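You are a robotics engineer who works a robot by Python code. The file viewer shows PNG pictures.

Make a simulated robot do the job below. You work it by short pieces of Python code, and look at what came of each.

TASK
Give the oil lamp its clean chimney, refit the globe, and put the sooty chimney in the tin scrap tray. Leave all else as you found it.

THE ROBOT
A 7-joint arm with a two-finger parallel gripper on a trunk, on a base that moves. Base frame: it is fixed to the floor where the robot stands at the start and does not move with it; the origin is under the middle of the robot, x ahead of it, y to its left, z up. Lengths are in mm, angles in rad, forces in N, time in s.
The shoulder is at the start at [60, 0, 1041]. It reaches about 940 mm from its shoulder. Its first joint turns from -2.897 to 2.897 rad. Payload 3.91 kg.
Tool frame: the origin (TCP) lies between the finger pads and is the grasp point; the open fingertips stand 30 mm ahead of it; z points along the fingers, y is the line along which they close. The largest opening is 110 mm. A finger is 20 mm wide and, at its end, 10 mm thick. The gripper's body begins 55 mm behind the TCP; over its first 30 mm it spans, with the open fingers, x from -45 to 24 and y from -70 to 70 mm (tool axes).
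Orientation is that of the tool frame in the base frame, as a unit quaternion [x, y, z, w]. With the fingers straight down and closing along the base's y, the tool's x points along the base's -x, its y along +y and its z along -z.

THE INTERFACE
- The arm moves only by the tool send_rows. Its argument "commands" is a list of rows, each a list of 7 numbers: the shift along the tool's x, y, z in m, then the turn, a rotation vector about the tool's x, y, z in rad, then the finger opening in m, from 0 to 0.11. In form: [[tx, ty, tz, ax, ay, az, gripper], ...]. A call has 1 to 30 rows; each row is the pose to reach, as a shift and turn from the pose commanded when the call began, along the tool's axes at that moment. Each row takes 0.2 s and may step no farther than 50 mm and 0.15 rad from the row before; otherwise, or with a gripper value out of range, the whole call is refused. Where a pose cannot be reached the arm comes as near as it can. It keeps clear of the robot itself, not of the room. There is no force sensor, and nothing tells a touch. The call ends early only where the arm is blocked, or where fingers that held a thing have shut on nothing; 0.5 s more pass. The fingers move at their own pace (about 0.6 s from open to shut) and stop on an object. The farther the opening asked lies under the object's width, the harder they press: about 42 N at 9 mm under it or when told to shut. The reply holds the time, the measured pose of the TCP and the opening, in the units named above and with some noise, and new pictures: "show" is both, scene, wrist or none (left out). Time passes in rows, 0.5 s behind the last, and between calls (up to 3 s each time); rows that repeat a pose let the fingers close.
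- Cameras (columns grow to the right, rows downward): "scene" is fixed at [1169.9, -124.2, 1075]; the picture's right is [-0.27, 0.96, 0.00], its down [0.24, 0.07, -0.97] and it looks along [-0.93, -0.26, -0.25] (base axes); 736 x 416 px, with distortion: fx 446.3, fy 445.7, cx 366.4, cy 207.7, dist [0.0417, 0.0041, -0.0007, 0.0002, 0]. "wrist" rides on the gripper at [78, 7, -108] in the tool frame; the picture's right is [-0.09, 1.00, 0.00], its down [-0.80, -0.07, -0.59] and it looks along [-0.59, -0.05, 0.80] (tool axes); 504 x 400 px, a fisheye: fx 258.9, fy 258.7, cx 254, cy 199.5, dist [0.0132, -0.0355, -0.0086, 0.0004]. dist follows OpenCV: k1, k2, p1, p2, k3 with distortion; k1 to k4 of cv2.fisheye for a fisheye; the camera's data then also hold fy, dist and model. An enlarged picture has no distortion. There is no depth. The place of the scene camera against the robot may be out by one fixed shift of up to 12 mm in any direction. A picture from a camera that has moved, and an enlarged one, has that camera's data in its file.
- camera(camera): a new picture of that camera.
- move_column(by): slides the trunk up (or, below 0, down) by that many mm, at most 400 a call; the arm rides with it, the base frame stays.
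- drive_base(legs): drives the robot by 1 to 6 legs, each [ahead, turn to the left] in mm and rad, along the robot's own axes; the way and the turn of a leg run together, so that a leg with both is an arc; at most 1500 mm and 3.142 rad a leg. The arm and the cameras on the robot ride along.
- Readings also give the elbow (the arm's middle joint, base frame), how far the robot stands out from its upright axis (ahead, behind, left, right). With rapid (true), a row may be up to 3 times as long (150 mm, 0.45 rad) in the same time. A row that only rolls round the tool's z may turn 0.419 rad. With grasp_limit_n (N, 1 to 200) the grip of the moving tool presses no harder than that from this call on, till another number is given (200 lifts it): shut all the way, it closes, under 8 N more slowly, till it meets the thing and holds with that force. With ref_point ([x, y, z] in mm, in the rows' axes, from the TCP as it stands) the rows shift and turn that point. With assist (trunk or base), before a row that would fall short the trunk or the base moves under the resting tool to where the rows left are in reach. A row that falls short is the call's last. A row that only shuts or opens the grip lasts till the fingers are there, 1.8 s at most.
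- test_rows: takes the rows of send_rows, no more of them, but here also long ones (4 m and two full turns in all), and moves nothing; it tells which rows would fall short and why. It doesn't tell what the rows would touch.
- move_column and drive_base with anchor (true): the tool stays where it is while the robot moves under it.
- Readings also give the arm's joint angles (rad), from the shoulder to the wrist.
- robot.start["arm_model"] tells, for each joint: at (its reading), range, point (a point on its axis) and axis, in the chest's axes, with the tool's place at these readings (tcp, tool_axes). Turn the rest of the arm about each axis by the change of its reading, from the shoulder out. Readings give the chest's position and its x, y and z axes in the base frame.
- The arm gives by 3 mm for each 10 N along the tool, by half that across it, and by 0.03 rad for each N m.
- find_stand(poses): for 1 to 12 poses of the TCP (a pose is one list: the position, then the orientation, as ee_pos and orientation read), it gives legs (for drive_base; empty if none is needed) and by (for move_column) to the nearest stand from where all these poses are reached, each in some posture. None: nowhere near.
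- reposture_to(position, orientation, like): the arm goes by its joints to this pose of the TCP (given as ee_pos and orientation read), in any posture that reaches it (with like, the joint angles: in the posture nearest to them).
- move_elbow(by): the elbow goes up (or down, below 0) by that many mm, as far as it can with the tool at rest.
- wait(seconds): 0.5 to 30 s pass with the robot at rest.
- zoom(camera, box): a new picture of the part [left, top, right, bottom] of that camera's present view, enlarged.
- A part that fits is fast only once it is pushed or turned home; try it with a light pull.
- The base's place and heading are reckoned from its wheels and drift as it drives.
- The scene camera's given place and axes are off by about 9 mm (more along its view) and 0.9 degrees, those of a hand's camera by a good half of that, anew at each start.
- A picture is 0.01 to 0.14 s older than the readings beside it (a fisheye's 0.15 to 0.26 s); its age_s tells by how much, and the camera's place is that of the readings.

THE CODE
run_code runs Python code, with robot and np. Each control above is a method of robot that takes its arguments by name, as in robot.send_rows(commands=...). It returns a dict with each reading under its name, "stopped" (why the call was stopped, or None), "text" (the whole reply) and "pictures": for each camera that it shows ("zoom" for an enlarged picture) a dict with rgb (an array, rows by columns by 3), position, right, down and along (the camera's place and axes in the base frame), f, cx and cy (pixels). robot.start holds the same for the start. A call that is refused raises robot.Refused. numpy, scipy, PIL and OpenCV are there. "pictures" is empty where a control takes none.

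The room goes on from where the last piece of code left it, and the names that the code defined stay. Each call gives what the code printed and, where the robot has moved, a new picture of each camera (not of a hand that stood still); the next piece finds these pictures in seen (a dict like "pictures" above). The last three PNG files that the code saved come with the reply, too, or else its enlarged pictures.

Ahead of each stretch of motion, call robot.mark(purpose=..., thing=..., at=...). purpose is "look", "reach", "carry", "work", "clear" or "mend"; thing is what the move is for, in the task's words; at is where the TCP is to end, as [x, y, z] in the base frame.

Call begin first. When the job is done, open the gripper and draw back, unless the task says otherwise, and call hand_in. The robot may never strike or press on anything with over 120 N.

Request:
begin()

```text
The code runs in /workdir/runs/start0.
t: 0.0
ee_pos: [178.6, -385.1, 1087.6]
orientation: [0.0, 1.0, 0.0, 0.0]
finger_gap: 110.0
joint angles: [0.632, 0.113, -0.688, 1.946, 0.08, 1.11, -1.351]
elbow: [105.9, -63.7, 1416.0]
trunk travel left (down, up): [-486.0, 124.0]
robot x, y, heading: [0.2, -0.2, 0.002]
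stands out: [250.0, 250.0, 258.0, 454.0]
chest position: [-0.7, -1.1, 1040.7]
chest axes: [[1.0, 0.0, 0.0], [0.0, 1.0, 0.0], [0.0, 0.0, 1.0]]
at 0 s; pictures: scene, wrist
```

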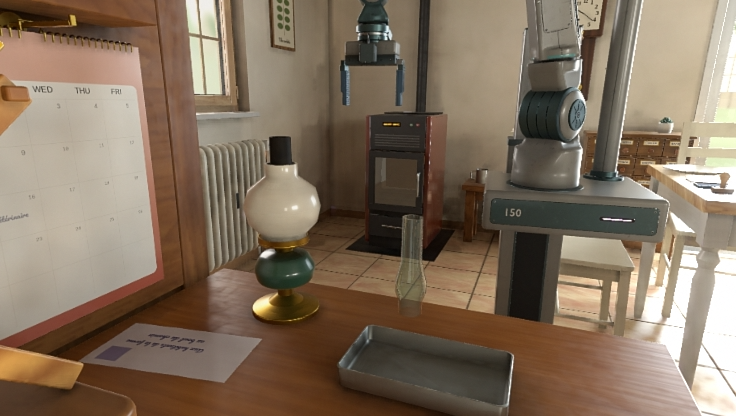

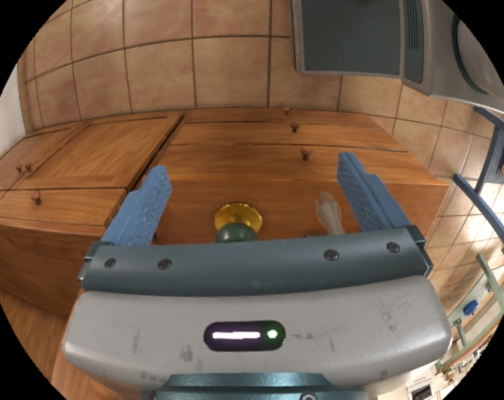

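```python
import json
print({k:(v if k not in('pictures',) else None) for k,v in robot.start.items()})
for k,p in robot.start['pictures'].items():
    print(k,{a:(b if a!='rgb' else b.shape) for a,b in p.items()})
from PIL import Image
z=robot.zoom(camera='scene',box=[200,120,380,330])
print(z['text'])
print({a:(b if a!='rgb' else b.shape) for a,b in z['pictures']['zoom'].items()})
z2=robot.zoom(camera='scene',box=[320,195,540,415])
```

```text
{'stopped': None, 'text': 't: 0.0\nee_pos: [178.6, -385.1, 1087.6]\norientation: [0.0, 1.0, 0.0, 0.0]\nfinger_gap: 110.0\njoint angles: [0.632, 0.113, -0.688, 1.946, 0.08, 1.11, -1.351]\nelbow: [105.9, -63.7, 1416.0]\ntrunk travel left (down, up): [-486.0, 124.0]\nrobot x, y, heading: [0.2, -0.2, 0.002]\nstands out: [250.0, 250.0, 258.0, 454.0]\nchest position: [-0.7, -1.1, 1040.7]\nchest axes: [[1.0, 0.0, 0.0], [0.0, 1.0, 0.0], [0.0, 0.0, 1.0]]', 't': 0.0, 'ee_pos': [178.6, -385.1, 1087.6], 'orientation': [0.0, 1.0, 0.0, 0.0], 'finger_gap': 110.0, 'joint angles': [0.632, 0.113, -0.688, 1.946, 0.08, 1.11, -1.351], 'elbow': [105.9, -63.7, 1416.0], 'trunk travel left (down, up)': [-486.0, 124.0], 'robot x, y, heading': [0.2, -0.2, 0.002], 'stands out': [250.0, 250.0, 258.0, 454.0], 'chest position': [-0.7, -1.1, 1040.7], 'chest axes': [[1.0, 0.0, 0.0], [0.0, 1.0, 0.0], [0.0, 0.0, 1.0]], 'pictures': None, 'arm_model': {'at': [0.63198, 0.11345, -0.68714, 1.94587, 0.08046, 1.10916, -1.35176], 'range': [[-2.86234, 2.86234], [-1.46608, 2.05949], [-2.56563, 2.56563], [0.03491, 2.56563], [-2.86234, 2.86234], [-2.00713, 2.00713], [-3.00197, 3.00197]], 'point': [[60.0, 0.0, -159.9], [60.0, 0.0, 0.1], [70.4, -7.6, 113.3], [104.0, -61.9, 374.3], [132.4, -175.5, 358.2], [178.7, -383.5, 252.2], [178.7, -383.5, 182.2]], 'axis': [[0.0, 0.0, -1.0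], [0.5908, 0.8068, 0.0], [0.0914, -0.0669, 0.9936], [0.9652, 0.2515, -0.0718], [0.1945, -0.8739, -0.4454], [0.9761, 0.2172, 0.0001], [0.0001, 0.0, -1.0]], 'slides': [False, False, False, False, False, False, False], 'tcp': [178.7, -383.5, 47.2], 'tool_axes': [[-1.0, 0.0001, -0.0001], [0.0001, 1.0, 0.0], [0.0001, 0.0, -1.0]]}}
scene {'position': array([1169.9, -124.2, 1075. ]), 'right': array([-0.2699,  0.9629,  0.    ]), 'down': array([ 0.2373,  0.0665, -0.9691]), 'along': array([-0.9332, -0.2615, -0.2465]), 'f': 446.3, 'cx': 366.4, 'cy': 207.7, 'fy': 445.7, 'dist': array([ 0.0417,  0.0041, -0.0007,  0.0002,  0.    ]), 'model': 'radial', 'age_s': 0.115, 'rgb': (416, 736, 3)}
wrist {'position': array([ 100.8, -377. , 1197.1]), 'right': array([ 8.87e-02,  9.96e-01, -2.00e-04]), 'down': array([ 0.8008, -0.0712,  0.5948]), 'along': array([ 0.5923, -0.0529, -0.804 ]), 'f': 258.9, 'cx': 254.0, 'cy': 199.5, 'fy': 258.7, 'dist': array([ 0.0132, -0.0355, -0.0086,  0.0004]), 'model': 'fisheye', 'age_s': 0.178, 'rgb': (400, 504, 3)}
1.98 times; it has an f, cx and cy of its own
{'position': array([1169.9, -124.2, 1075. ]), 'right': array([-0.2699,  0.9629,  0.    ]), 'down': array([ 0.2373,  0.0665, -0.9691]), 'along': array([-0.9332, -0.2615, -0.2465]), 'f': 885.1, 'cx': 518.5, 'cy': 173.7, 'age_s': 0.115, 'rgb': (416, 736, 3)}
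at 0 s; pictures: 002_zoom.png, 003_zoom.png
```

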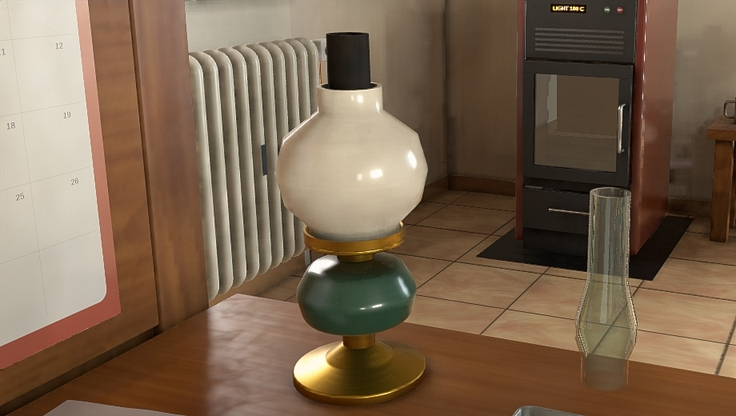

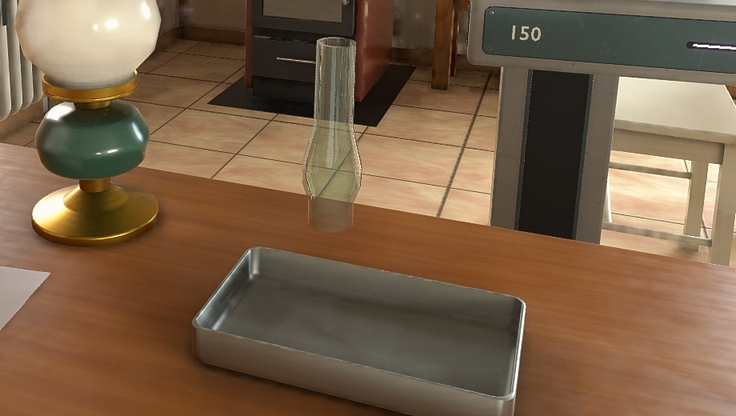

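```python
import cv2
def Z(cam,box,name=None):
    r=robot.zoom(camera=cam,box=box); p=r['pictures']['zoom']
    print(name,r['text'],p['f'],p['cx'],p['cy'],p['rgb'].shape)
    if name: Image.fromarray(p['rgb']).save(name+'.png')
    return p
za=Z('scene',[230,125,340,195],'za')
zb=Z('scene',[230,200,340,270],'zb')
zc=Z('scene',[230,260,340,330],'zc')
```

```text
za 5.95 times; it has an f, cx and cy of its own 2654.4 850.4 491.2 (416, 736, 3)
zb 5.94 times; it has an f, cx and cy of its own 2651.4 849.8 45.6 (416, 736, 3)
zc 5.95 times; it has an f, cx and cy of its own 2654.4 850.1 -310.3 (416, 736, 3)
at 0 s; pictures: za.png, zb.png, zc.png
```

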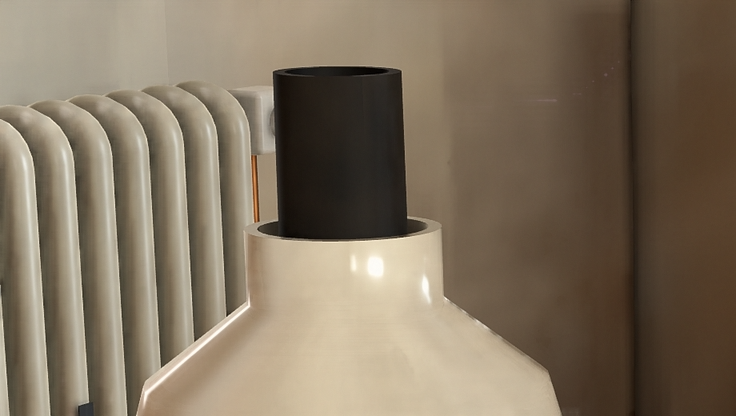

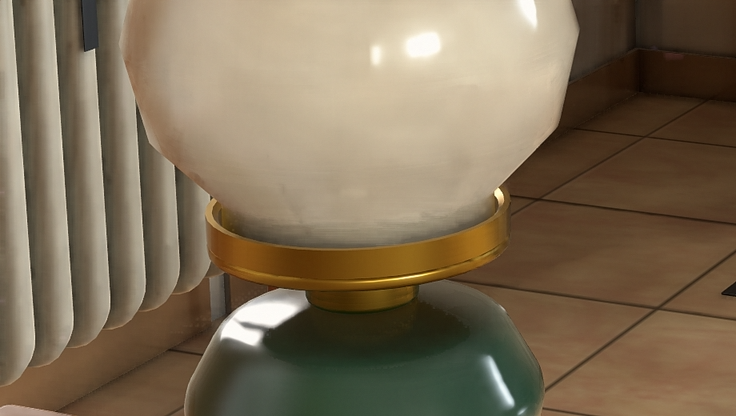

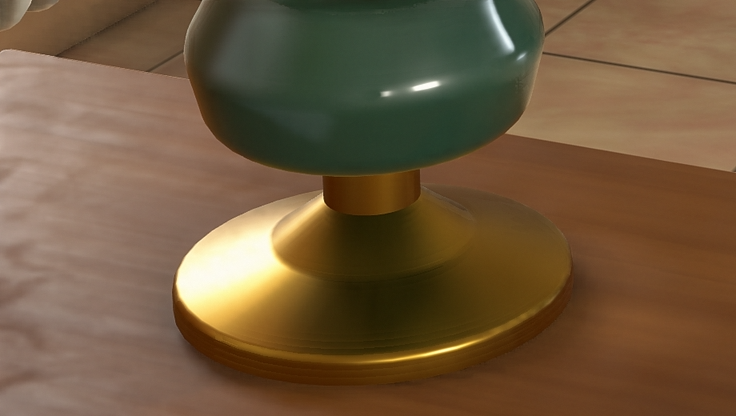

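```python
wa=Z('wrist',[195,180,285,250],'wa')
wb=Z('wrist',[285,175,375,245],'wb')
zd=Z('scene',[350,205,470,325],'zd')
```

```text
wa 5.46 times; it has an f, cx and cy of its own 1413.5 331.6 164.3 (504, 504, 3)
wb 4.99 times; it has an f, cx and cy of its own 1292.8 -155.6 193.9 (504, 504, 3)
zd 3.47 times; it has an f, cx and cy of its own 1549.0 217.0 9.3 (416, 736, 3)
at 0 s; pictures: wa.png, wb.png, zd.png
```

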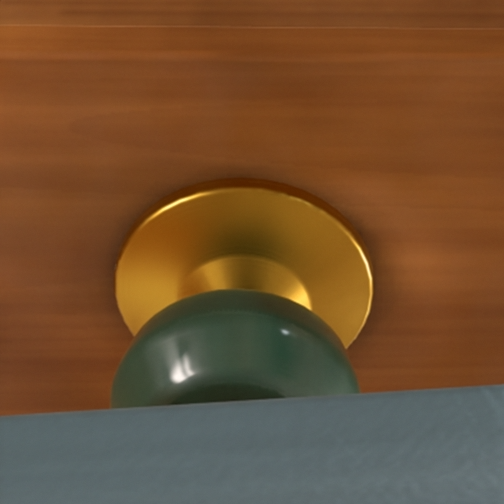

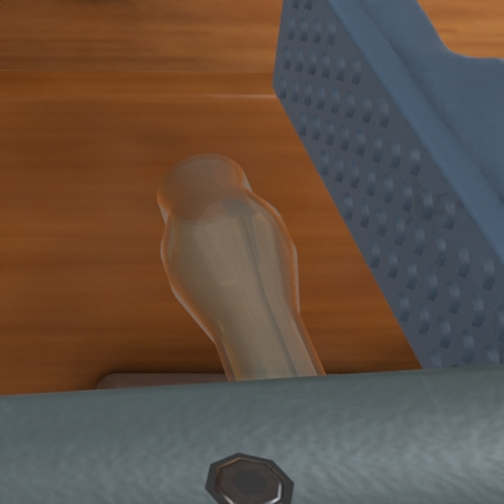

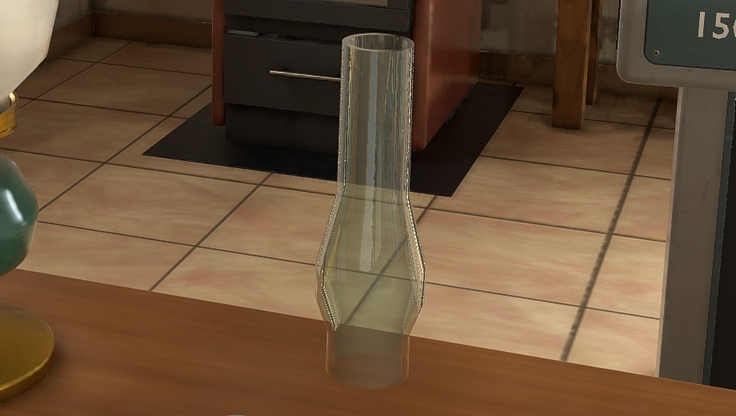

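```python
def ray(p,u,v):
    if 'dist' in p and p.get('model')=='fisheye':
        K=np.array([[p['f'],0,p['cx']],[0,p['fy'],p['cy']],[0,0,1]])
        x,y=cv2.fisheye.undistortPoints(np.array([[[u,v]]],float),K,np.array(p['dist'],float))[0,0]
    elif 'dist' in p:
        K=np.array([[p['f'],0,p['cx']],[0,p['fy'],p['cy']],[0,0,1]])
        x,y=cv2.undistortPoints(np.array([[[u,v]]],float),K,np.array(p['dist'],float))[0,0]
    else:
        x=(u-p['cx'])/p['f'];y=(v-p['cy'])/p['f']
    d=x*np.array(p['right'])+y*np.array(p['down'])+np.array(p['along'])
    return np.array(p['position'],float),d/np.linalg.norm(d)
def proj(p,P):
    P=np.atleast_2d(np.array(P,float))-p['position']
    c=np.stack([P@p['right'],P@p['down'],P@p['along']],1)
    if 'dist' in p:
        K=np.array([[p['f'],0,p['cx']],[0,p['fy'],p['cy']],[0,0,1]])
        if p['model']=='fisheye':
            return cv2.fisheye.projectPoints(c[None],np.zeros(3),np.zeros(3),K,np.array(p['dist'],float))[0][0]
        return cv2.projectPoints(c,np.zeros(3),np.zeros(3),K,np.array(p['dist'],float))[0][:,0]
    return np.stack([p['cx']+p['f']*c[:,0]/c[:,2],p['cy']+p['f']*c[:,1]/c[:,2]],1)
def tri(rays):
    A=np.zeros((3,3));b=np.zeros(3)
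    for o,d in rays:
        M=np.eye(3)-np.outer(d,d);A+=M;b+=M@o
    P=np.linalg.solve(A,b)
    return P,[np.linalg.norm(np.cross(P-o,d)) for o,d in rays]
def onz(p,u,v,z):
    o,d=ray(p,u,v);return o+d*(z-o[2])/d[2]
np.set_printoptions(precision=2,suppress=True)
print('foot',tri([ray(zc,373,275),ray(wa,244,284)]))
print('chim base',tri([ray(zd,367,369),ray(wb,203,190)]))
S0=robot.start['pictures']['scene'];W0=robot.start['pictures']['wrist']
print(proj(S0,[[178.6,-385.1-60,1057.6],[178.6,-385.1+60,1057.6]]))
ze=Z('scene',[320,30,430,115],'ze')
print(proj(ze,[[178.6,-385.1-60,1057.6],[178.6,-385.1+60,1057.6]]))
```

```text
foot (array([ 518.91, -453.4 ,  715.26]), [np.float64(0.7740107043130341), np.float64(0.7740107043130011)])
chim base (array([ 471.59, -242.15,  710.86]), [np.float64(0.062303335039890446), np.float64(0.06230333503984375)])
[[348.1  101.95]
 [400.19 102.19]]
ze 4.95 times; it has an f, cx and cy of its own 2209.0 325.7 873.9 (416, 736, 3)
[[235.35 351.32]
 [492.42 352.57]]
at 0 s; pictures: ze.png
```

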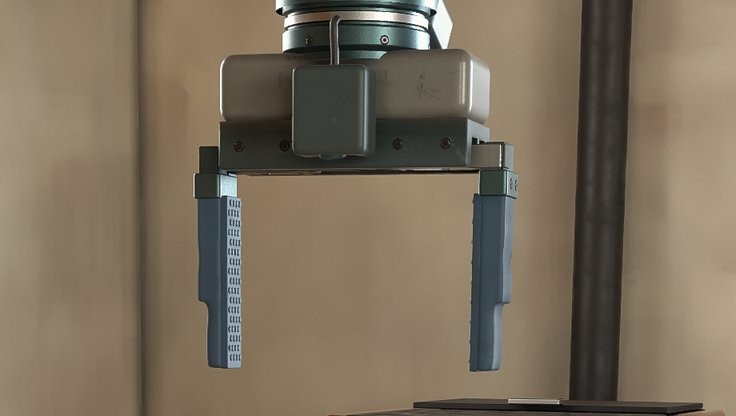

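```python
def prof(p,ul,vl,ur,vr,c):
    out=[]
    for u,v in((ul,vl),(ur,vr)):
        o,d=ray(p,u,v)
        t=((np.array(c)-o[:2])@d[:2])/(d[:2]@d[:2]);P=o+t*d
        n=np.array([d[1],-d[0]]);n/=np.linalg.norm(n)
        out.append(((P[:2]-c)@n,P[2]))
    return 'dia %.1f off %.1f z %.1f'%(out[1][0]-out[0][0],(out[1][0]+out[0][0])/2,(out[0][1]+out[1][1])/2)
L=np.array([518.9,-453.4]);C=np.array([471.6,-242.2])
print('chim top',prof(za,273,72,402,71,L))
print('neck top',prof(za,244,229,442,226,L))
print('neck bot',prof(za,248,303,444,297,L))
print('globe max',prof(zb,120,45,579,30,L))
print('gallery top',prof(zb,205,213,510,200,L))
print('gallery bot',prof(zb,208,250,510,237,L))
print('foot',prof(zc,173,290,573,265,L))
print('clean top',prof(zd,342,42,414,43,C))
print('clean waist',prof(zd,337,190,410,192,C))
print('clean bulge',prof(zd,316,277,425,281,C))
print('clean low',prof(zd,326,330,410,333,C))
print('clean base',prof(zd,326,367,408,371,C))
zt=711
for n,(u,v) in dict(tab_bl=(224,268),tab_br=(665,345),tab_r=(700,415),wall1=(185,287),wall2=(60,352),let1=(137,323),let2=(262,339),let3=(224,382),let4=(80,360),trayb1=(341,386),).items():
    print(n,onz(S0,u,v,zt))
for n,(u,v) in dict(t1=(368,324),t2=(515,352),t3=(508,408),t4=(336,366)).items():
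    print(n,onz(S0,u,v,zt+30))
q=[0,1,0,0]
print(robot.find_stand(poses=[[519,-453,990]+q,[519,-453,1180]+q,[472,-242,880]+q,[472,-242,1060]+q,[670,-170,880]+q,[620,-330,850]+q])['text'])
```

```text
chim top dia 33.9 off 4.2 z 1008.7
neck top dia 52.8 off 3.8 z 966.8
neck bot dia 52.7 off 3.6 z 946.9
globe max dia 125.2 off 3.0 z 896.5
gallery top dia 84.8 off 2.5 z 846.6
gallery bot dia 84.2 off 2.4 z 835.7
foot dia 115.7 off 1.5 z 716.4
clean top dia 33.8 off 1.1 z 879.9
clean waist dia 35.1 off 0.8 z 805.4
clean bulge dia 53.2 off 0.4 z 759.8
clean low dia 41.4 off -0.1 z 731.5
clean base dia 40.7 off -0.1 z 711.2
tab_bl [ 382.68 -663.19  711.  ]
tab_br [468.51 138.24 711.  ]
tab_r [625.99 123.74 711.  ]
wall1 [ 488.1  -680.26  711.  ]
wall2 [ 724.64 -707.23  711.  ]
let1 [ 627.98 -664.17  711.  ]
let2 [ 620.45 -443.96  711.  ]
let3 [ 727.41 -440.25  711.  ]
let4 [ 733.79 -662.37  711.  ]
trayb1 [ 695.48 -290.99  711.  ]
t1 [ 585.74 -285.41  741.  ]
t2 [603.29 -77.69 741.  ]
t3 [719.76 -89.76 741.  ]
t4 [ 698.74 -296.15  741.  ]
legs: [[0.0, -0.785], [106.1, 0.0], [0.0, 0.785]]
by: 100.0
at 0 s; pictures: scene, wrist
```

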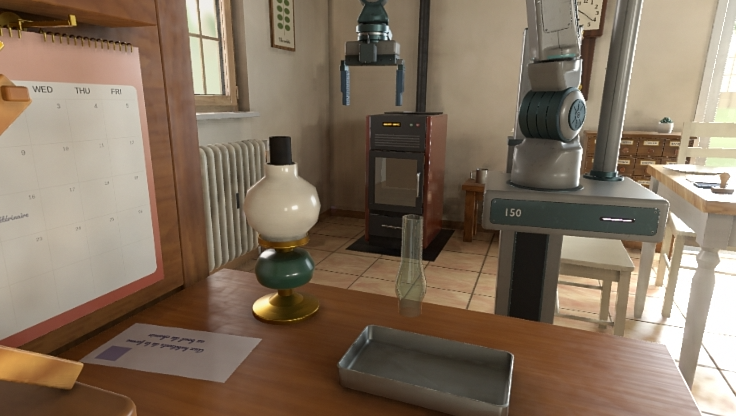

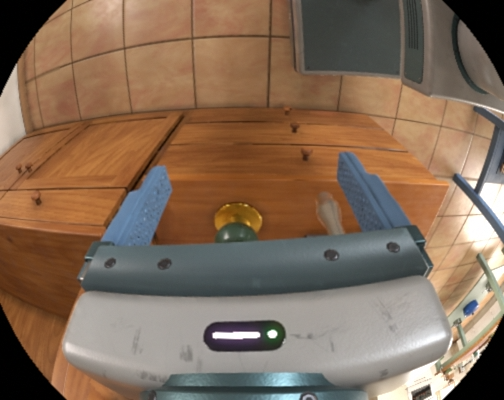

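```python
z1=Z('scene',[0,0,300,170],'z1')
z2=Z('wrist',[0,130,220,400],'z2')
z3=Z('wrist',[90,110,420,300],'z3')
```

```text
z1 2.46 times; it has an f, cx and cy of its own 1097.2 886.6 505.7 (416, 736, 3)
z2 0.74 times; it has an f, cx and cy of its own 192.5 412.7 90.9 (504, 504, 3)
z3 1.22 times; it has an f, cx and cy of its own 316.7 249.7 242.3 (504, 504, 3)
at 0 s; pictures: z1.png, z2.png, z3.png
```

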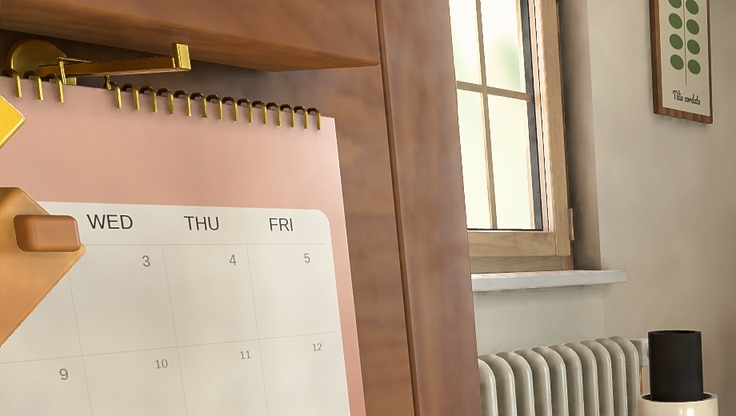

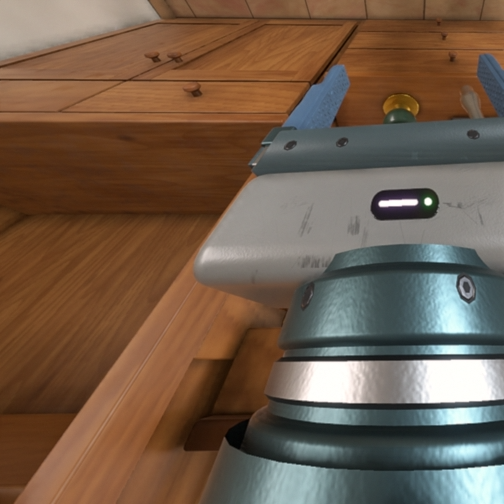

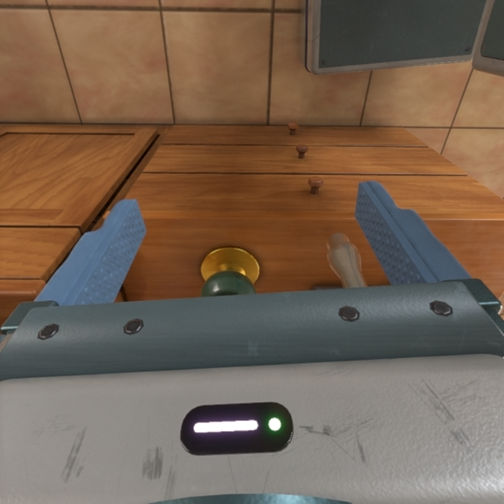

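```python
from scipy.spatial.transform import Rotation as Rot
from scipy.optimize import least_squares
AM=robot.start['arm_model']
def fk(q):
    R=np.eye(3);t=np.zeros(3);pts=[]
    for i in range(7):
        p=np.array(AM['point'][i]);a=np.array(AM['axis'][i]);a/=np.linalg.norm(a)
        pts.append(R@p+t)
        Ri=Rot.from_rotvec(a*(q[i]-AM['at'][i])).as_matrix()
        t=R@(p-Ri@p)+t;R=R@Ri
    return R@np.array(AM['tcp'])+t,R@np.array(AM['tool_axes']).T,pts
q0=np.array(AM['at'])
for q4 in [0.035,0.2,0.3,0.4,0.5,0.7,0.9,1.1,1.3]:
    q=q0.copy();q[3]=q4
    pts=fk(q)[2];print(q4,np.linalg.norm(pts[5]-pts[1]))
def Rtool(yaw,tilt):
    R0=np.diag([-1.,1,-1])
    return Rot.from_euler('z',yaw,degrees=True).as_matrix()@Rot.from_euler('y',-tilt,degrees=True).as_matrix()@R0
for tilt in (0,20,30,40):
  for dz in (0,120):
    R=Rtool(-40,tilt)
    print(tilt,dz,[round(np.linalg.norm(np.array(P)-R[:,2]*220-np.array([60,0,1041+dz]))) for P in ([519,-453,960],[519,-453,1150],[519,-453,1070],[472,-242,860],[655,-185,862],[525,-100,832])])
```

```text
0.035 731.1396488305659
0.2 733.840153942835
0.3 733.051134438576
0.4 730.4329079510447
0.5 725.9920515361222
0.7 711.6916288133935
0.9 690.2935276769102
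1.1 662.0128371433835
1.3 627.1340964885609
0 0 [660, 724, 691, 479, 624, 476]
0 120 [645, 678, 658, 485, 628, 488]
20 0 [584, 652, 617, 405, 555, 411]
20 120 [570, 603, 582, 415, 562, 428]
30 0 [546, 613, 579, 370, 523, 382]
30 120 [535, 565, 544, 386, 534, 406]
40 0 [512, 575, 541, 339, 496, 359]
40 120 [505, 528, 510, 364, 513, 391]
at 0 s; pictures: none, as the robot has not moved
```

```python
r=robot.camera(camera='wrist');print(r.keys());print(r['text'])
for i in range(4):
    r=robot.camera(camera='wrist');p=r['pictures']['wrist'];print(p['position'],p['along'].tolist(),r.get('ee_pos'))
cmdP=np.array([178.6,-385.1,1087.6]);cmdR=np.diag([-1.,1,-1]);cmdG=0.11
def mkrow(P,R,g):
    d=cmdR.T@(np.array(P)-cmdP)/1000
    return [*map(float,d),*map(float,Rot.from_matrix(cmdR.T@R).as_rotvec()),float(g)]
RG=Rtool(-40,0)
print(robot.test_rows(commands=[mkrow(P,RG,0.08) for P in ([519,-453,1080],[519,-453,985],[519,-453,1100],[519,-453,1170],[525,-100,1100],[525,-100,855],[655,-185,880])])['text'])
```

```text
dict_keys(['stopped', 'text', 'taken', 'pictures'])
taken
[ 100.8 -377.  1197.1] [0.5923, -0.0529, -0.804] None
[ 100.8 -377.  1197.1] [0.5923, -0.0529, -0.804] None
[ 100.8 -377.  1197.1] [0.5923, -0.0529, -0.804] None
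[ 100.8 -377.  1197.1] [0.5923, -0.0529, -0.804] None
every row is in reach
at 0 s; pictures: scene, wrist
```

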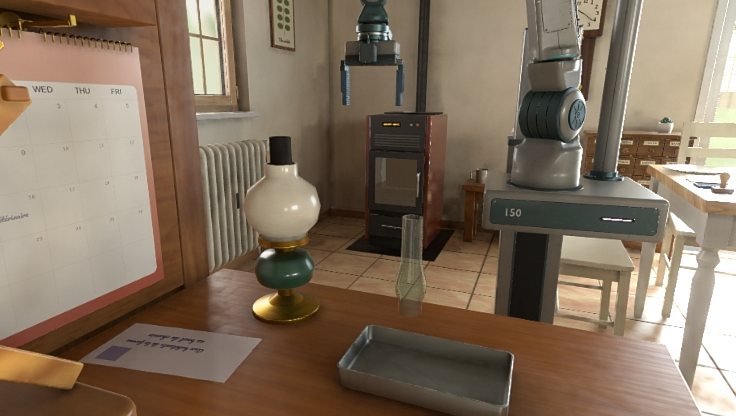

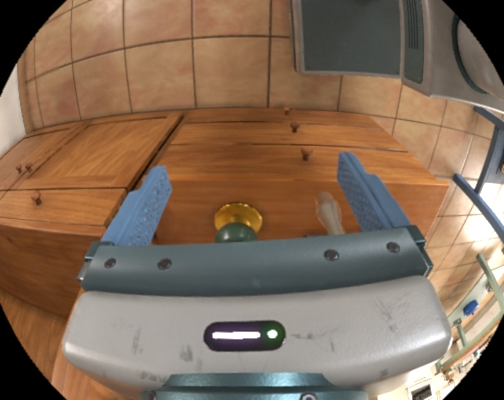

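```python
fa=Z('wrist',[95,155,195,255],'fa')
fb=Z('wrist',[320,140,420,240],'fb')
fc=Z('scene',[325,50,425,115],'fc')
```

```text
fa 3.99 times; it has an f, cx and cy of its own 1032.3 742.9 225.5 (504, 504, 3)
fb 3.85 times; it has an f, cx and cy of its own 997.2 -259.7 296.9 (504, 504, 3)
fc 6.46 times; it has an f, cx and cy of its own 2882.2 312.8 1013.5 (416, 736, 3)
at 0 s; pictures: fa.png, fb.png, fc.png
```

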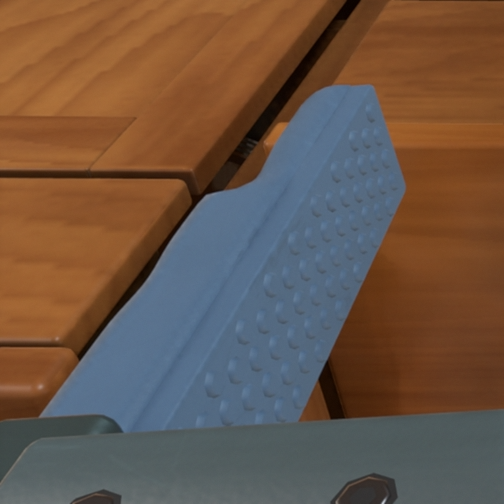

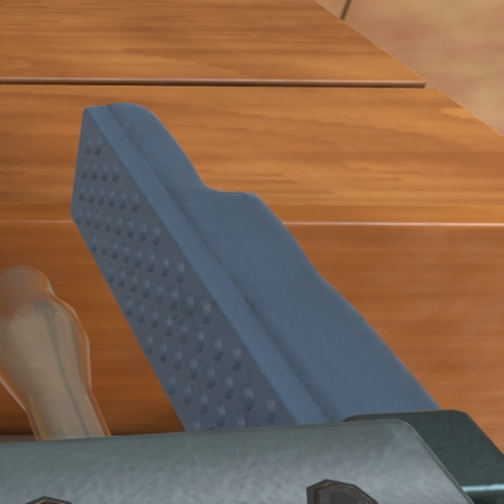

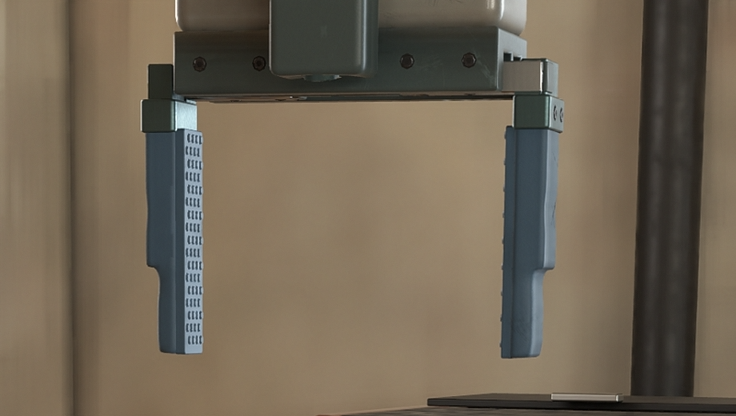

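```python
P0=np.array([178.6,-385.1,1087.6]);R0=np.diag([-1.,1,-1])
print('cam in tool',R0.T@(W0['position']-P0))
for p,y in((fa,-55),(fb,55),(fc,-55),(fc,55)):
    print(proj(p,[P0+R0@np.array([x,y,30]) for x in(10,-10)]))
print(fk(q0)[0]+np.array([-0.7,-1.1,1040.7]))
```

```text
cam in tool [  77.8    8.1 -109.5]
[[366.16  65.09]
 [403.74 175.14]]
[[ 91.4   83.8 ]
 [ 76.61 198.19]]
[[217.05 331.26]
 [199.75 332.2 ]]
[[521.85 332.73]
 [509.88 333.73]]
[ 178.  -384.6 1087.9]
at 0 s; pictures: none, as the robot has not moved
```

```python
from scipy.spatial.transform import Slerp
LOG=[]
def rep(r):
    Rm=Rot.from_quat(r['orientation']).as_matrix()
    print('t',r['t'],'pos',r['ee_pos'],'err',np.array(r['ee_pos'])-cmdP,'rot err(mrad)',1000*Rot.from_matrix(Rm@cmdR.T).as_rotvec(),'gap',r['finger_gap'],'stopped',r['stopped'],'q',r['joint angles'],'chest',r['chest position'])
    LOG.append(r)
def send(poses,**kw):
    global cmdP,cmdR,cmdG
    r=robot.send_rows(commands=[mkrow(*p) for p in poses],**kw)
    cmdP,cmdR,cmdG=np.array(poses[-1][0],float),poses[-1][1],poses[-1][2]
    rep(r)
    if r['stopped']: print(r['text'])
    return r
def path(wps,R=None,g=None,n=None,step=35,blend=40):
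    R=cmdR if R is None else R; g=cmdG if g is None else g
    W=[cmdP]+[np.array(w,float) for w in wps];pts=[W[0]]
    for i in range(1,len(W)-1):
        a,b,c=W[i-1:i+2];la=np.linalg.norm(a-b);lc=np.linalg.norm(c-b)
        bl=blend[i-1] if hasattr(blend,'__len__') else blend
        p0=b+(a-b)/la*min(bl,la/2);p2=b+(c-b)/lc*min(bl,lc/2)
        pts+=[(1-t)**2*p0+2*t*(1-t)*b+t*t*p2 for t in np.linspace(0,1,20)]
    pts=np.array(pts+[W[-1]]);s=np.r_[0,np.cumsum(np.linalg.norm(np.diff(pts,axis=0),axis=1))]
    n=n or int(min(30,max(3,np.ceil(1.5*s[-1]/step))))
    u=np.linspace(0,1,n+1)[1:];u=3*u**2-2*u**3
    sl=Slerp([0,1],Rot.from_matrix([cmdR,R]))
    return [(np.array([np.interp(k*s[-1],s,pts[:,j]) for j in range(3)]),sl(min(k,1)).as_matrix(),g) for k in u]
robot.mark(purpose='reach',thing='globe',at=[519,-453,985])
r=robot.move_column(by=100,anchor=True);rep(r)
if not r['stopped'] and np.linalg.norm(np.array(r['ee_pos'])-cmdP)<5:
    r=send(path([[517,-452,1075]],R=RG,g=0.08,step=45))
```

```text
t 2.2 pos [178.5, -383.7, 1087.3] err [-0.1  1.4 -0.3] rot err(mrad) [0. 0. 0.] gap 110.0 stopped None q [0.7, 0.269, -0.651, 2.103, 0.218, 0.836, -1.48] chest [-0.1, 0.0, 1141.4]
t 5.0 pos [518.9, -449.4, 1075.9] err [1.9 2.6 0.9] rot err(mrad) [-0.51  4.44  4.69] gap 79.8 stopped None q [0.464, 0.887, -0.611, 1.138, 0.482, 1.253, -0.347] chest [-0.1, 0.1, 1141.5]
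at 5 s; pictures: scene, wrist
```

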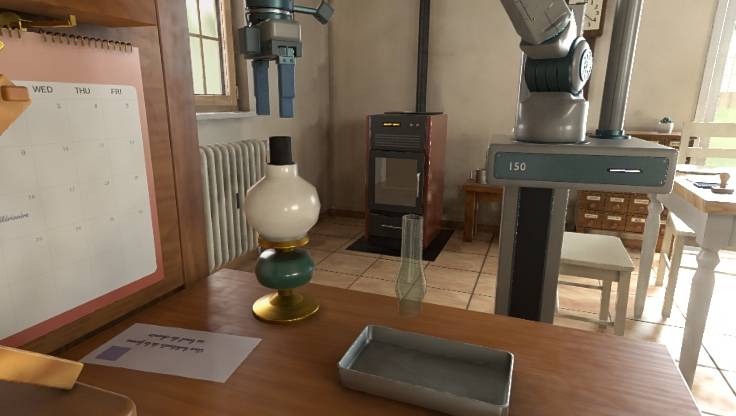

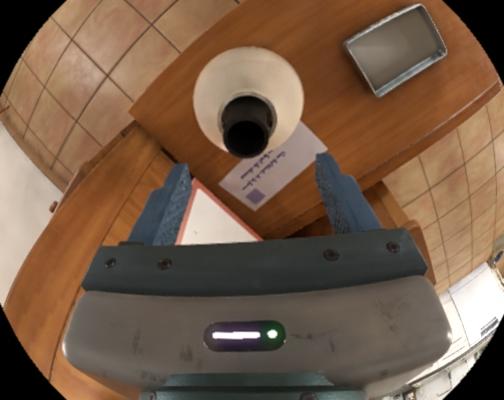

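```python
W1=seen['wrist'];S1=seen['scene'];r1=r
print(W1['position'],W1['along'].tolist(),W1['right'].tolist())
h1=Z('wrist',[185,40,315,170],'h1')
h2=Z('scene',[220,50,340,185],'h2')
h3=Z('scene',[225,80,335,150],'h3')
```

```text
[ 462.3 -393.1 1182.7] [0.4199, -0.4212, -0.8039] [0.7048, 0.7094, -0.0035]
h1 3.15 times; it has an f, cx and cy of its own 816.4 267.8 597.3 (504, 504, 3)
h2 3.10 times; it has an f, cx and cy of its own 1381.8 634.2 485.8 (416, 736, 3)
h3 5.95 times; it has an f, cx and cy of its own 2657.4 879.8 758.0 (416, 736, 3)
at 5 s; pictures: h1.png, h2.png, h3.png
```

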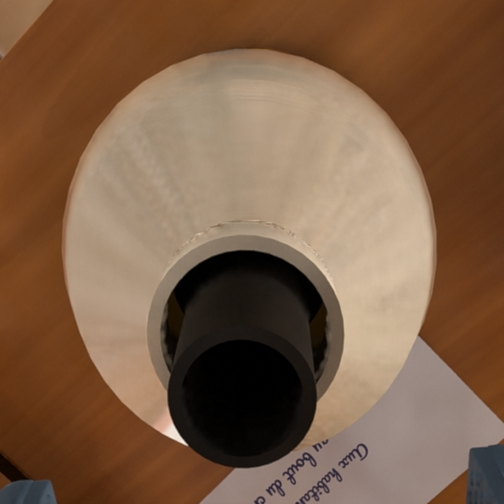

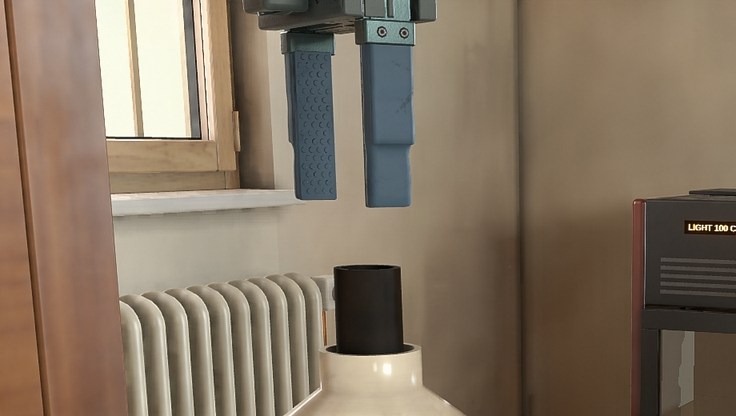

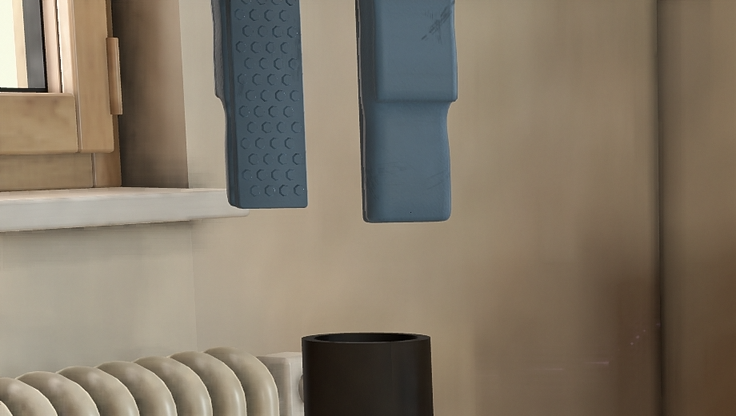

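```python
h4=Z('wrist',[330,0,460,110],'h4')
h5=Z('wrist',[205,105,335,225],'h5')
h6=Z('scene',[325,305,525,416],'h6')
h7=Z('scene',[70,300,280,400])
```

```text
h4 1.06 times; it has an f, cx and cy of its own 275.5 -86.9 590.5 (504, 504, 3)
h5 3.61 times; it has an f, cx and cy of its own 934.6 187.1 389.0 (504, 504, 3)
h6 3.70 times; it has an f, cx and cy of its own 1652.5 152.9 -354.1 (416, 736, 3)
None 3.59 times; it has an f, cx and cy of its own 1602.2 1043.3 -297.7 (416, 736, 3)
at 5 s; pictures: h4.png, h5.png, h6.png
```

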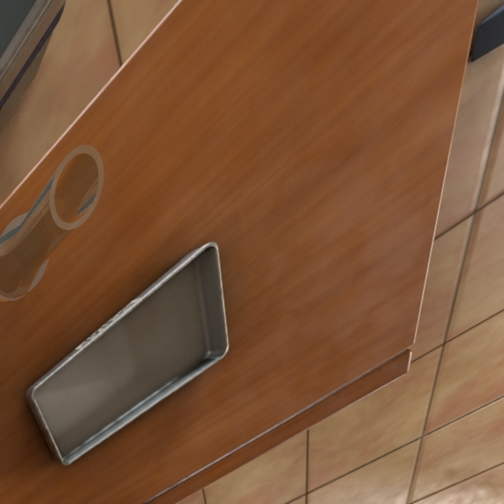

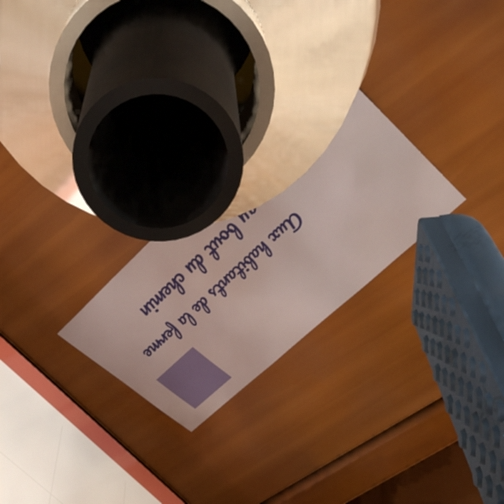

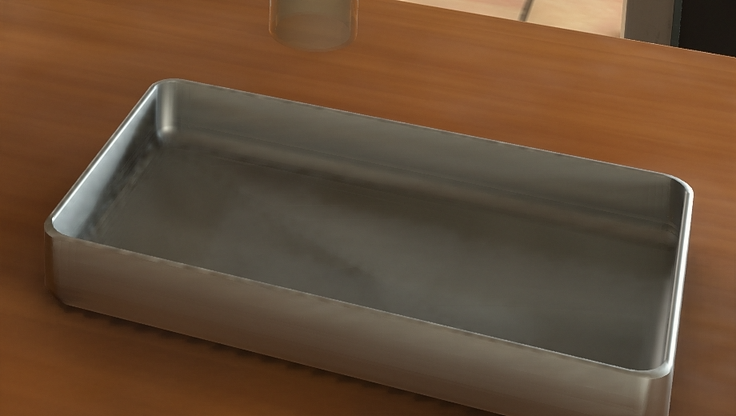

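```python
Image.fromarray(h7['rgb']).save('h7.png')
h8=Z('wrist',[125,150,215,240],'h8')
h9=Z('wrist',[295,140,385,230],'h9')
```

```text
h8 4.88 times; it has an f, cx and cy of its own 1262.4 695.7 276.8 (504, 504, 3)
h9 4.80 times; it has an f, cx and cy of its own 1243.0 -198.8 330.7 (504, 504, 3)
at 5 s; pictures: h7.png, h8.png, h9.png
```

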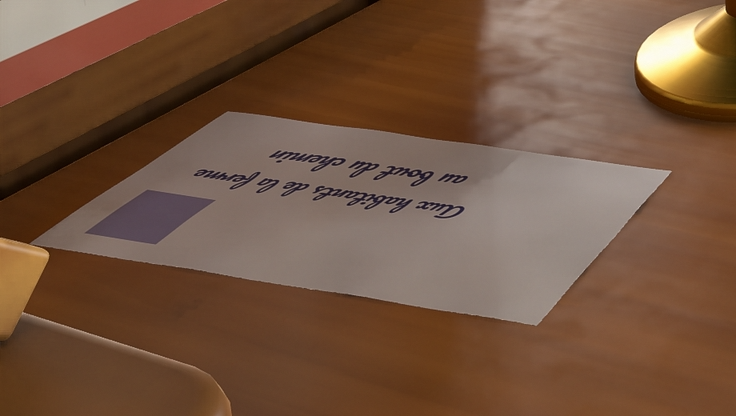

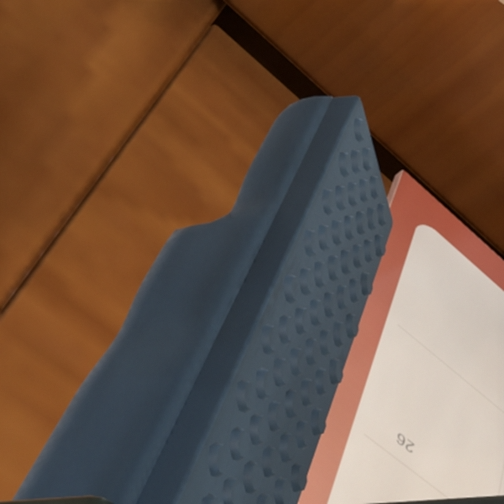

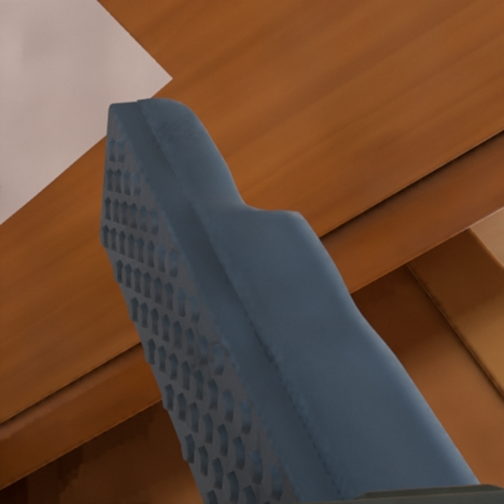

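```python
STOP={0:robot.start,1:r1}
def stop_pose(k): 
    r=STOP[k];return np.array(r['ee_pos']),Rot.from_quat(r['orientation']).as_matrix()
# nominal camera in tool
for k,W in((0,W0),(1,W1)):
    P,R=stop_pose(k);print(R.T@(W['position']-P),(R.T@np.stack([W['right'],W['down'],W['along']],1)).round(4).tolist())
CT=np.array([78,7,-108.]);CR=R0.T@np.stack([W0['right'],W0['down'],W0['along']],1)
SR=np.stack([S0['right'],S0['down'],S0['along']],1)
PAR={}
def par(n,v,s): PAR[n]=(np.atleast_1d(np.array(v,float)),np.array(s,float))
par('sp',[0,0,0],10);par('sr',[0,0,0],12);par('wp',[0,0,0],4);par('wr',[0,0,0],7)
par('fw',9.5,1);par('ftip',30,0.7);par('fg',0,0.5)
def addstop(k,r): STOP[k]=r;par('p%d'%k,[0,0,0],0.6);par('r%d'%k,[0,0,0],1.5)
addstop(0,robot.start);addstop(1,r1)
par('L',[519,-450],50);par('C',[472,-240],50);par('zt',715,50)
par('zct',1012,50);par('rct',17,5);par('znt',970,50);par('rnt',26.4,5);par('zcc',885,50);par('rcb',20.5,5);par('zf',720,50);par('rf',57,10)
for n,v in dict(l1=(628,-664),l3=(727,-440),l4=(734,-662),s1=(700,-650),s2=(700,-620),s3=(725,-620),s4=(725,-650)).items(): par(n,v,100)
def tpose(X,k):
    P,R=stop_pose(k);return P+X['p%d'%k],Rot.from_rotvec(X['r%d'%k]/1000).as_matrix()@R
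def camof(X,p,k):
    if k is None: o=S0['position']+X['sp'];M=Rot.from_rotvec(X['sr']/1000).as_matrix()@SR
    else:
        P,R=tpose(X,k);o=P+R@(CT+X['wp']);M=R@Rot.from_rotvec(X['wr']/1000).as_matrix()@CR
    return dict(p,position=o,right=M[:,0],down=M[:,1],along=M[:,2])
OBS=[]
def o_pt(p,k,fn,uv,s=1.5): OBS.append(lambda X:(proj(camof(X,p,k),fn(X))[0]-uv)/s)
def fing(k,sx,sy):
    def f(X):
        P,R=tpose(X,k);return P+R@np.array([sx*X['fw'][0],sy*(STOP[k]['finger_gap']/2+X['fg'][0]),X['ftip'][0]])
    return f
TH=np.linspace(0,2*np.pi,181)
def circ(c,z,r): return np.stack([c[0]+r*np.cos(TH),c[1]+r*np.sin(TH),np.full_like(TH,z)],1)
def cdist(Q,pts):
    a=Q[:-1];d=Q[1:]-a;out=[]
    for u in np.array(pts,float):
        t=np.clip(((u-a)*d).sum(1)/(d*d).sum(1),0,1);e=u-a-t[:,None]*d;n=np.linalg.norm(e,axis=1);i=n.argmin()
        out.append(n[i]*np.sign(d[i,0]*e[i,1]-d[i,1]*e[i,0]))
    return np.array(out)
def o_c(p,k,c,z,r,pts,s=1.5): OBS.append(lambda X:cdist(proj(camof(X,p,k),circ(X[c],X[z][0],X[r][0])),pts)/s)
for p,k,sy,a,b in((fa,0,-1,(372,85),(406,189)),(fb,0,1,(85,108),(70,214)),(h8,1,-1,(359,96),(392,222)),(h9,1,1,(109,104),(101,238))):
    o_pt(p,k,fing(k,1,sy),a,2);o_pt(p,k,fing(k,-1,sy),b,3)
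o_pt(fc,None,fing(0,1,-1),(202,353));o_pt(fc,None,fing(0,-1,-1),(185,354));o_pt(fc,None,fing(0,-1,1),(501,358))
o_pt(h3,None,fing(1,1,-1),(308,207));o_pt(h3,None,fing(1,-1,-1),(240,208));o_pt(h3,None,fing(1,-1,1),(363,220),2)
for n,a,b in(('l1',(228,111),(58,333)),('l3',(536,325),(466,199)),('l4',(30,244),(192,431)),('s1',(147,190),(157,379)),('s2',(216,200),(193,347)),('s3',(156,244),(232,377)),('s4',(84,233),(196,408))):
    f=lambda X,n=n:np.r_[X[n],X['zt']+0.5]
    o_pt(h7,None,f,a,1);o_pt(h5,1,f,b,1)
o_c(za,None,'L','zct','rct',[(273,72),(402,71),(337,66)],1)
o_c(za,None,'L','znt','rnt',[(244,229),(442,226),(343,242)],1)
o_c(h1,1,'L','zct','rct',[(168,398),(317,398),(242,468),(243,327)],1)
o_c(h1,1,'L','znt','rnt',[(147,330),(344,330),(247,235)],1)
o_c(zd,None,'C','zcc','rct',[(342,42),(414,43),(378,33)],1)
o_c(zd,None,'C','zt','rcb',[(326,367),(408,371),(367,389)],1.5)
o_c(wb,0,'C','zt','rcb',[(156,195),(205,154),(245,177)],2)
o_c(h4,1,'C','zcc','rct',[(88,145),(103,170),(66,229),(50,203)],1.5)
o_c(zc,None,'L','zf','rf',[(173,288),(572,265),(373,366),(470,192)],2.5)
o_c(wa,0,'L','zf','rf',[(115,283),(374,285),(244,185)],2.5)
def solve(X0=None):
    names=list(PAR);sz=[len(PAR[n][0]) for n in names];ix=np.r_[0,np.cumsum(sz)]
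    un=lambda x:{n:x[ix[i]:ix[i+1]] for i,n in enumerate(names)}
    def f(x):
        X=un(x);return np.concatenate([o(X) for o in OBS]+[(X[n]-PAR[n][0])/PAR[n][1] for n in names])
    s=least_squares(f,np.concatenate([(X0[n] if X0 and n in X0 else PAR[n][0]) for n in names]),loss='soft_l1',f_scale=2,max_nfev=60)
    sd=un(np.sqrt(np.diag(np.linalg.inv(s.jac.T@s.jac))));return un(s.x),sd,s
X,SD,s=solve()
for n in X: print(n,X[n],SD[n])
print([o(X).round(1).tolist() for o in OBS])
```

```text
[  77.8    8.1 -109.5] [[-0.0887, -0.8008, -0.5923], [0.996, -0.0712, -0.0529], [0.0002, -0.5948, 0.804]]
[  79.84    6.77 -106.58] [[-0.0886, -0.799, -0.5946], [0.9961, -0.0711, -0.0529], [0.0, -0.597, 0.8022]]
sp [-9.74  3.14 -0.14] [2.72 2.61 2.09]
sr [5.64 9.18 1.56] [1.44 2.08 2.47]
wp [ 3.26 -0.43 -4.3 ] [0.41 0.42 1.  ]
wr [-8.64  7.93 -8.68] [2.28 1.94 2.05]
fw [9.72] [0.13]
ftip [30.12] [0.69]
fg [0.71] [0.23]
p0 [ 0.11  0.05 -0.03] [0.59 0.56 0.53]
r0 [ 0.4  -0.24  0.42] [1.38 1.43 1.45]
p1 [-0.07 -0.06  0.03] [0.59 0.55 0.53]
r1 [ 0.57  0.19 -0.42] [1.43 1.39 1.4 ]
L [ 509.15 -446.32] [0.62 0.58]
C [ 459.8  -238.14] [1.02 0.95]
zt [716.94] [1.73]
zct [1012.98] [0.92]
rct [16.81] [0.12]
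znt [971.06] [0.99]
rnt [26.33] [0.17]
zcc [885.52] [1.19]
rcb [20.44] [0.4]
zf [722.11] [1.66]
rf [57.66] [0.44]
l1 [ 622.39 -654.6 ] [1.32 1.52]
l3 [ 721.13 -431.78] [1.37 1.12]
l4 [ 731.65 -649.31] [1.55 1.59]
s1 [ 687.22 -636.56] [1.43 1.5 ]
s2 [ 685.47 -603.87] [1.4  1.39]
s3 [ 718.17 -602.26] [1.47 1.42]
s4 [ 720.03 -635.04] [1.51 1.53]
[[-0.2, 0.0], [-0.1, -0.0], [-0.1, -0.2], [0.2, 0.1], [0.2, 0.0], [0.4, 0.7], [-0.1, 0.0], [-0.5, -0.7], [0.2, 0.1], [0.1, -0.1], [-0.1, -0.1], [-0.1, -0.3], [0.1, -0.1], [0.2, 0.4], [0.1, -0.1], [0.1, 0.1], [0.2, -0.2], [0.1, 0.4], [-0.1, -0.4], [0.3, -0.1], [0.1, 0.1], [-0.1, 0.2], [-0.3, 0.1], [-0.0, -0.6], [-0.1, 0.2], [-0.2, -0.4], [0.1, 0.4], [-0.3, 0.1], [0.3, 0.5, 0.1], [0.2, 0.1, 0.1], [-0.1, 0.1, -0.5, -0.4], [-0.0, -0.1, -0.1], [0.2, 0.4, 0.1], [-0.3, -0.0, 0.3], [0.3, -0.0, -0.1], [-0.1, -0.3, -0.1, -0.1], [-0.1, -0.4, 0.3, 0.5], [0.1, -0.1, 0.2]]
at 5 s; pictures: none, as the robot has not moved
```

```python
def fkr(r): return fk(r['joint angles'])[0]+np.array([0,0,r['chest position'][2]])
print(fkr(r1))
robot.mark(purpose='reach',thing='globe',at=[509,-446,984])
GP=np.array([507.4,-448.8,983.0])
r=send(path([[GP[0],GP[1],1040],GP],n=7,blend=20));print(fkr(r))
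addstop(2,r)
g1=Z('scene',[225,120,345,195],'g1')
g2=Z('wrist',[160,90,345,260],'g2')
```

```text
[ 518.2  -448.22 1075.41]
t 6.8 pos [508.7, -445.5, 981.4] err [ 1.3  3.3 -1.6] rot err(mrad) [0.68 1.88 4.69] gap 79.8 stopped None q [0.464, 0.967, -0.579, 1.265, 0.539, 1.061, -0.408] chest [0.5, -0.1, 1140.2]
[ 508.49 -445.49  983.17]
g1 5.55 times; it has an f, cx and cy of its own 2475.8 817.9 486.1 (416, 736, 3)
g2 2.44 times; it has an f, cx and cy of its own 632.0 256.4 322.5 (504, 504, 3)
at 7 s; pictures: scene, wrist, g1.png, g2.png
```

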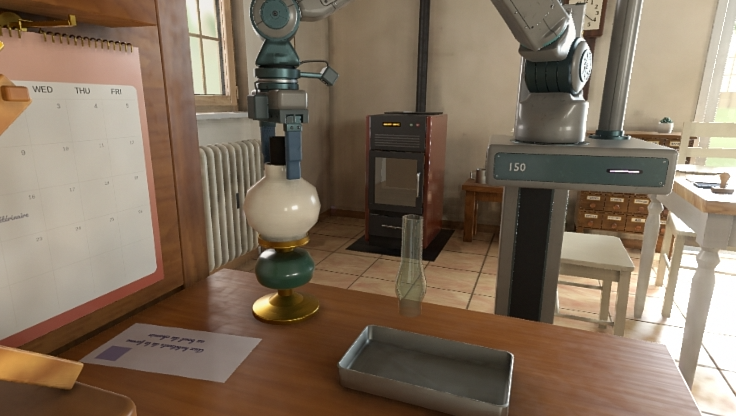

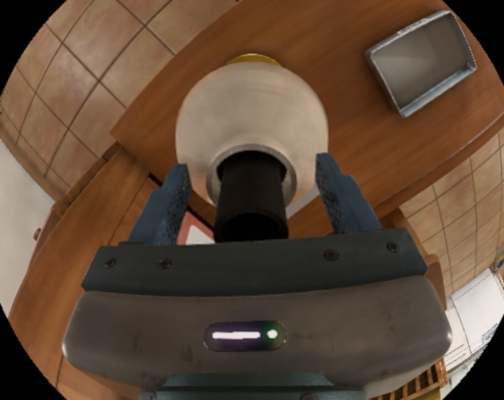

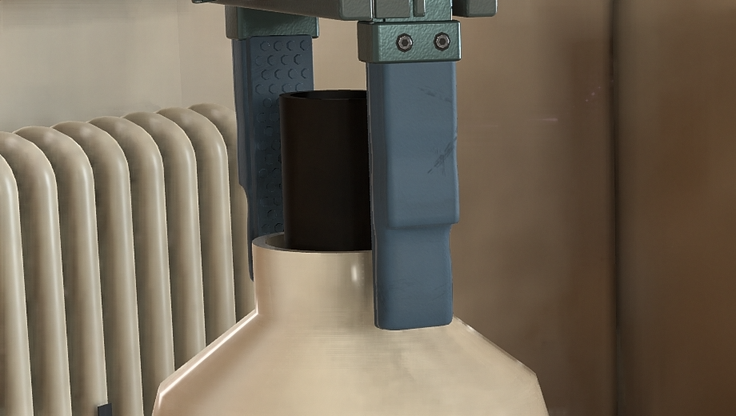

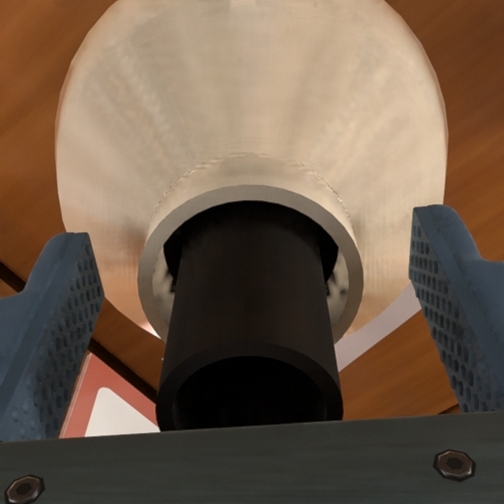

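```python
par('p2',[0,0,0],1.0)
o_c(g2,2,'L','znt','rnt',[(138,280),(363,278),(250,185)],1)
o_c(g2,2,'L','zct','rct',[(156,412),(344,410),(250,341)],1.5)
o_pt(g1,None,fing(2,-1,1),(375,326),2)
X,SD,s=solve(X)
def intool(X,k,P):
    p,R=tpose(X,k);return R.T@(np.array(P)-p)
print(X['L'],X['znt'],X['zt'],tpose(X,2)[0],intool(X,2,np.r_[X['L'],X['znt']]),[o(X).round(1).tolist() for o in OBS[-3:]])
for nm,a in dict(gal_top=(zb,205,213,510,200),gal_bot=(zb,208,250,510,237),gmax=(zb,120,45,579,30)).items(): print(nm,prof(camof(X,a[0],None),*a[1:],X['L']))
```

```text
[ 508.9  -446.17] [970.65] [716.16] [ 509.55 -446.28  982.74] [ 0.54 -0.32 12.09] [[-0.3, -0.0, -0.2], [0.5, 0.2, 0.7], [-0.2, 0.0]]
gal_top dia 84.5 off -0.1 z 851.1
gal_bot dia 84.0 off -0.1 z 840.1
gmax dia 124.9 off 0.0 z 900.7
at 7 s; pictures: none, as the robot has not moved
```

```python
r=send([(cmdP,cmdR,0.0)],grasp_limit_n=15)
g3=Z('scene',[230,200,340,270],'g3')
g4=Z('wrist',[160,90,345,260],'g4')
g5=Z('scene',[225,120,345,195],'g5')
```

```text
t 9.5 pos [507.7, -447.4, 982.2] err [ 0.3  1.4 -0.8] rot err(mrad) [0.68 1.88 4.69] gap 51.6 stopped None q [0.466, 0.969, -0.579, 1.262, 0.538, 1.063, -0.408] chest [0.8, -0.2, 1140.1]
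g3 5.94 times; it has an f, cx and cy of its own 2651.4 849.8 45.6 (416, 736, 3)
g4 2.44 times; it has an f, cx and cy of its own 632.0 256.4 322.5 (504, 504, 3)
g5 5.55 times; it has an f, cx and cy of its own 2475.8 817.9 486.1 (416, 736, 3)
at 10 s; pictures: scene, wrist, g3.png, g4.png, g5.png
```

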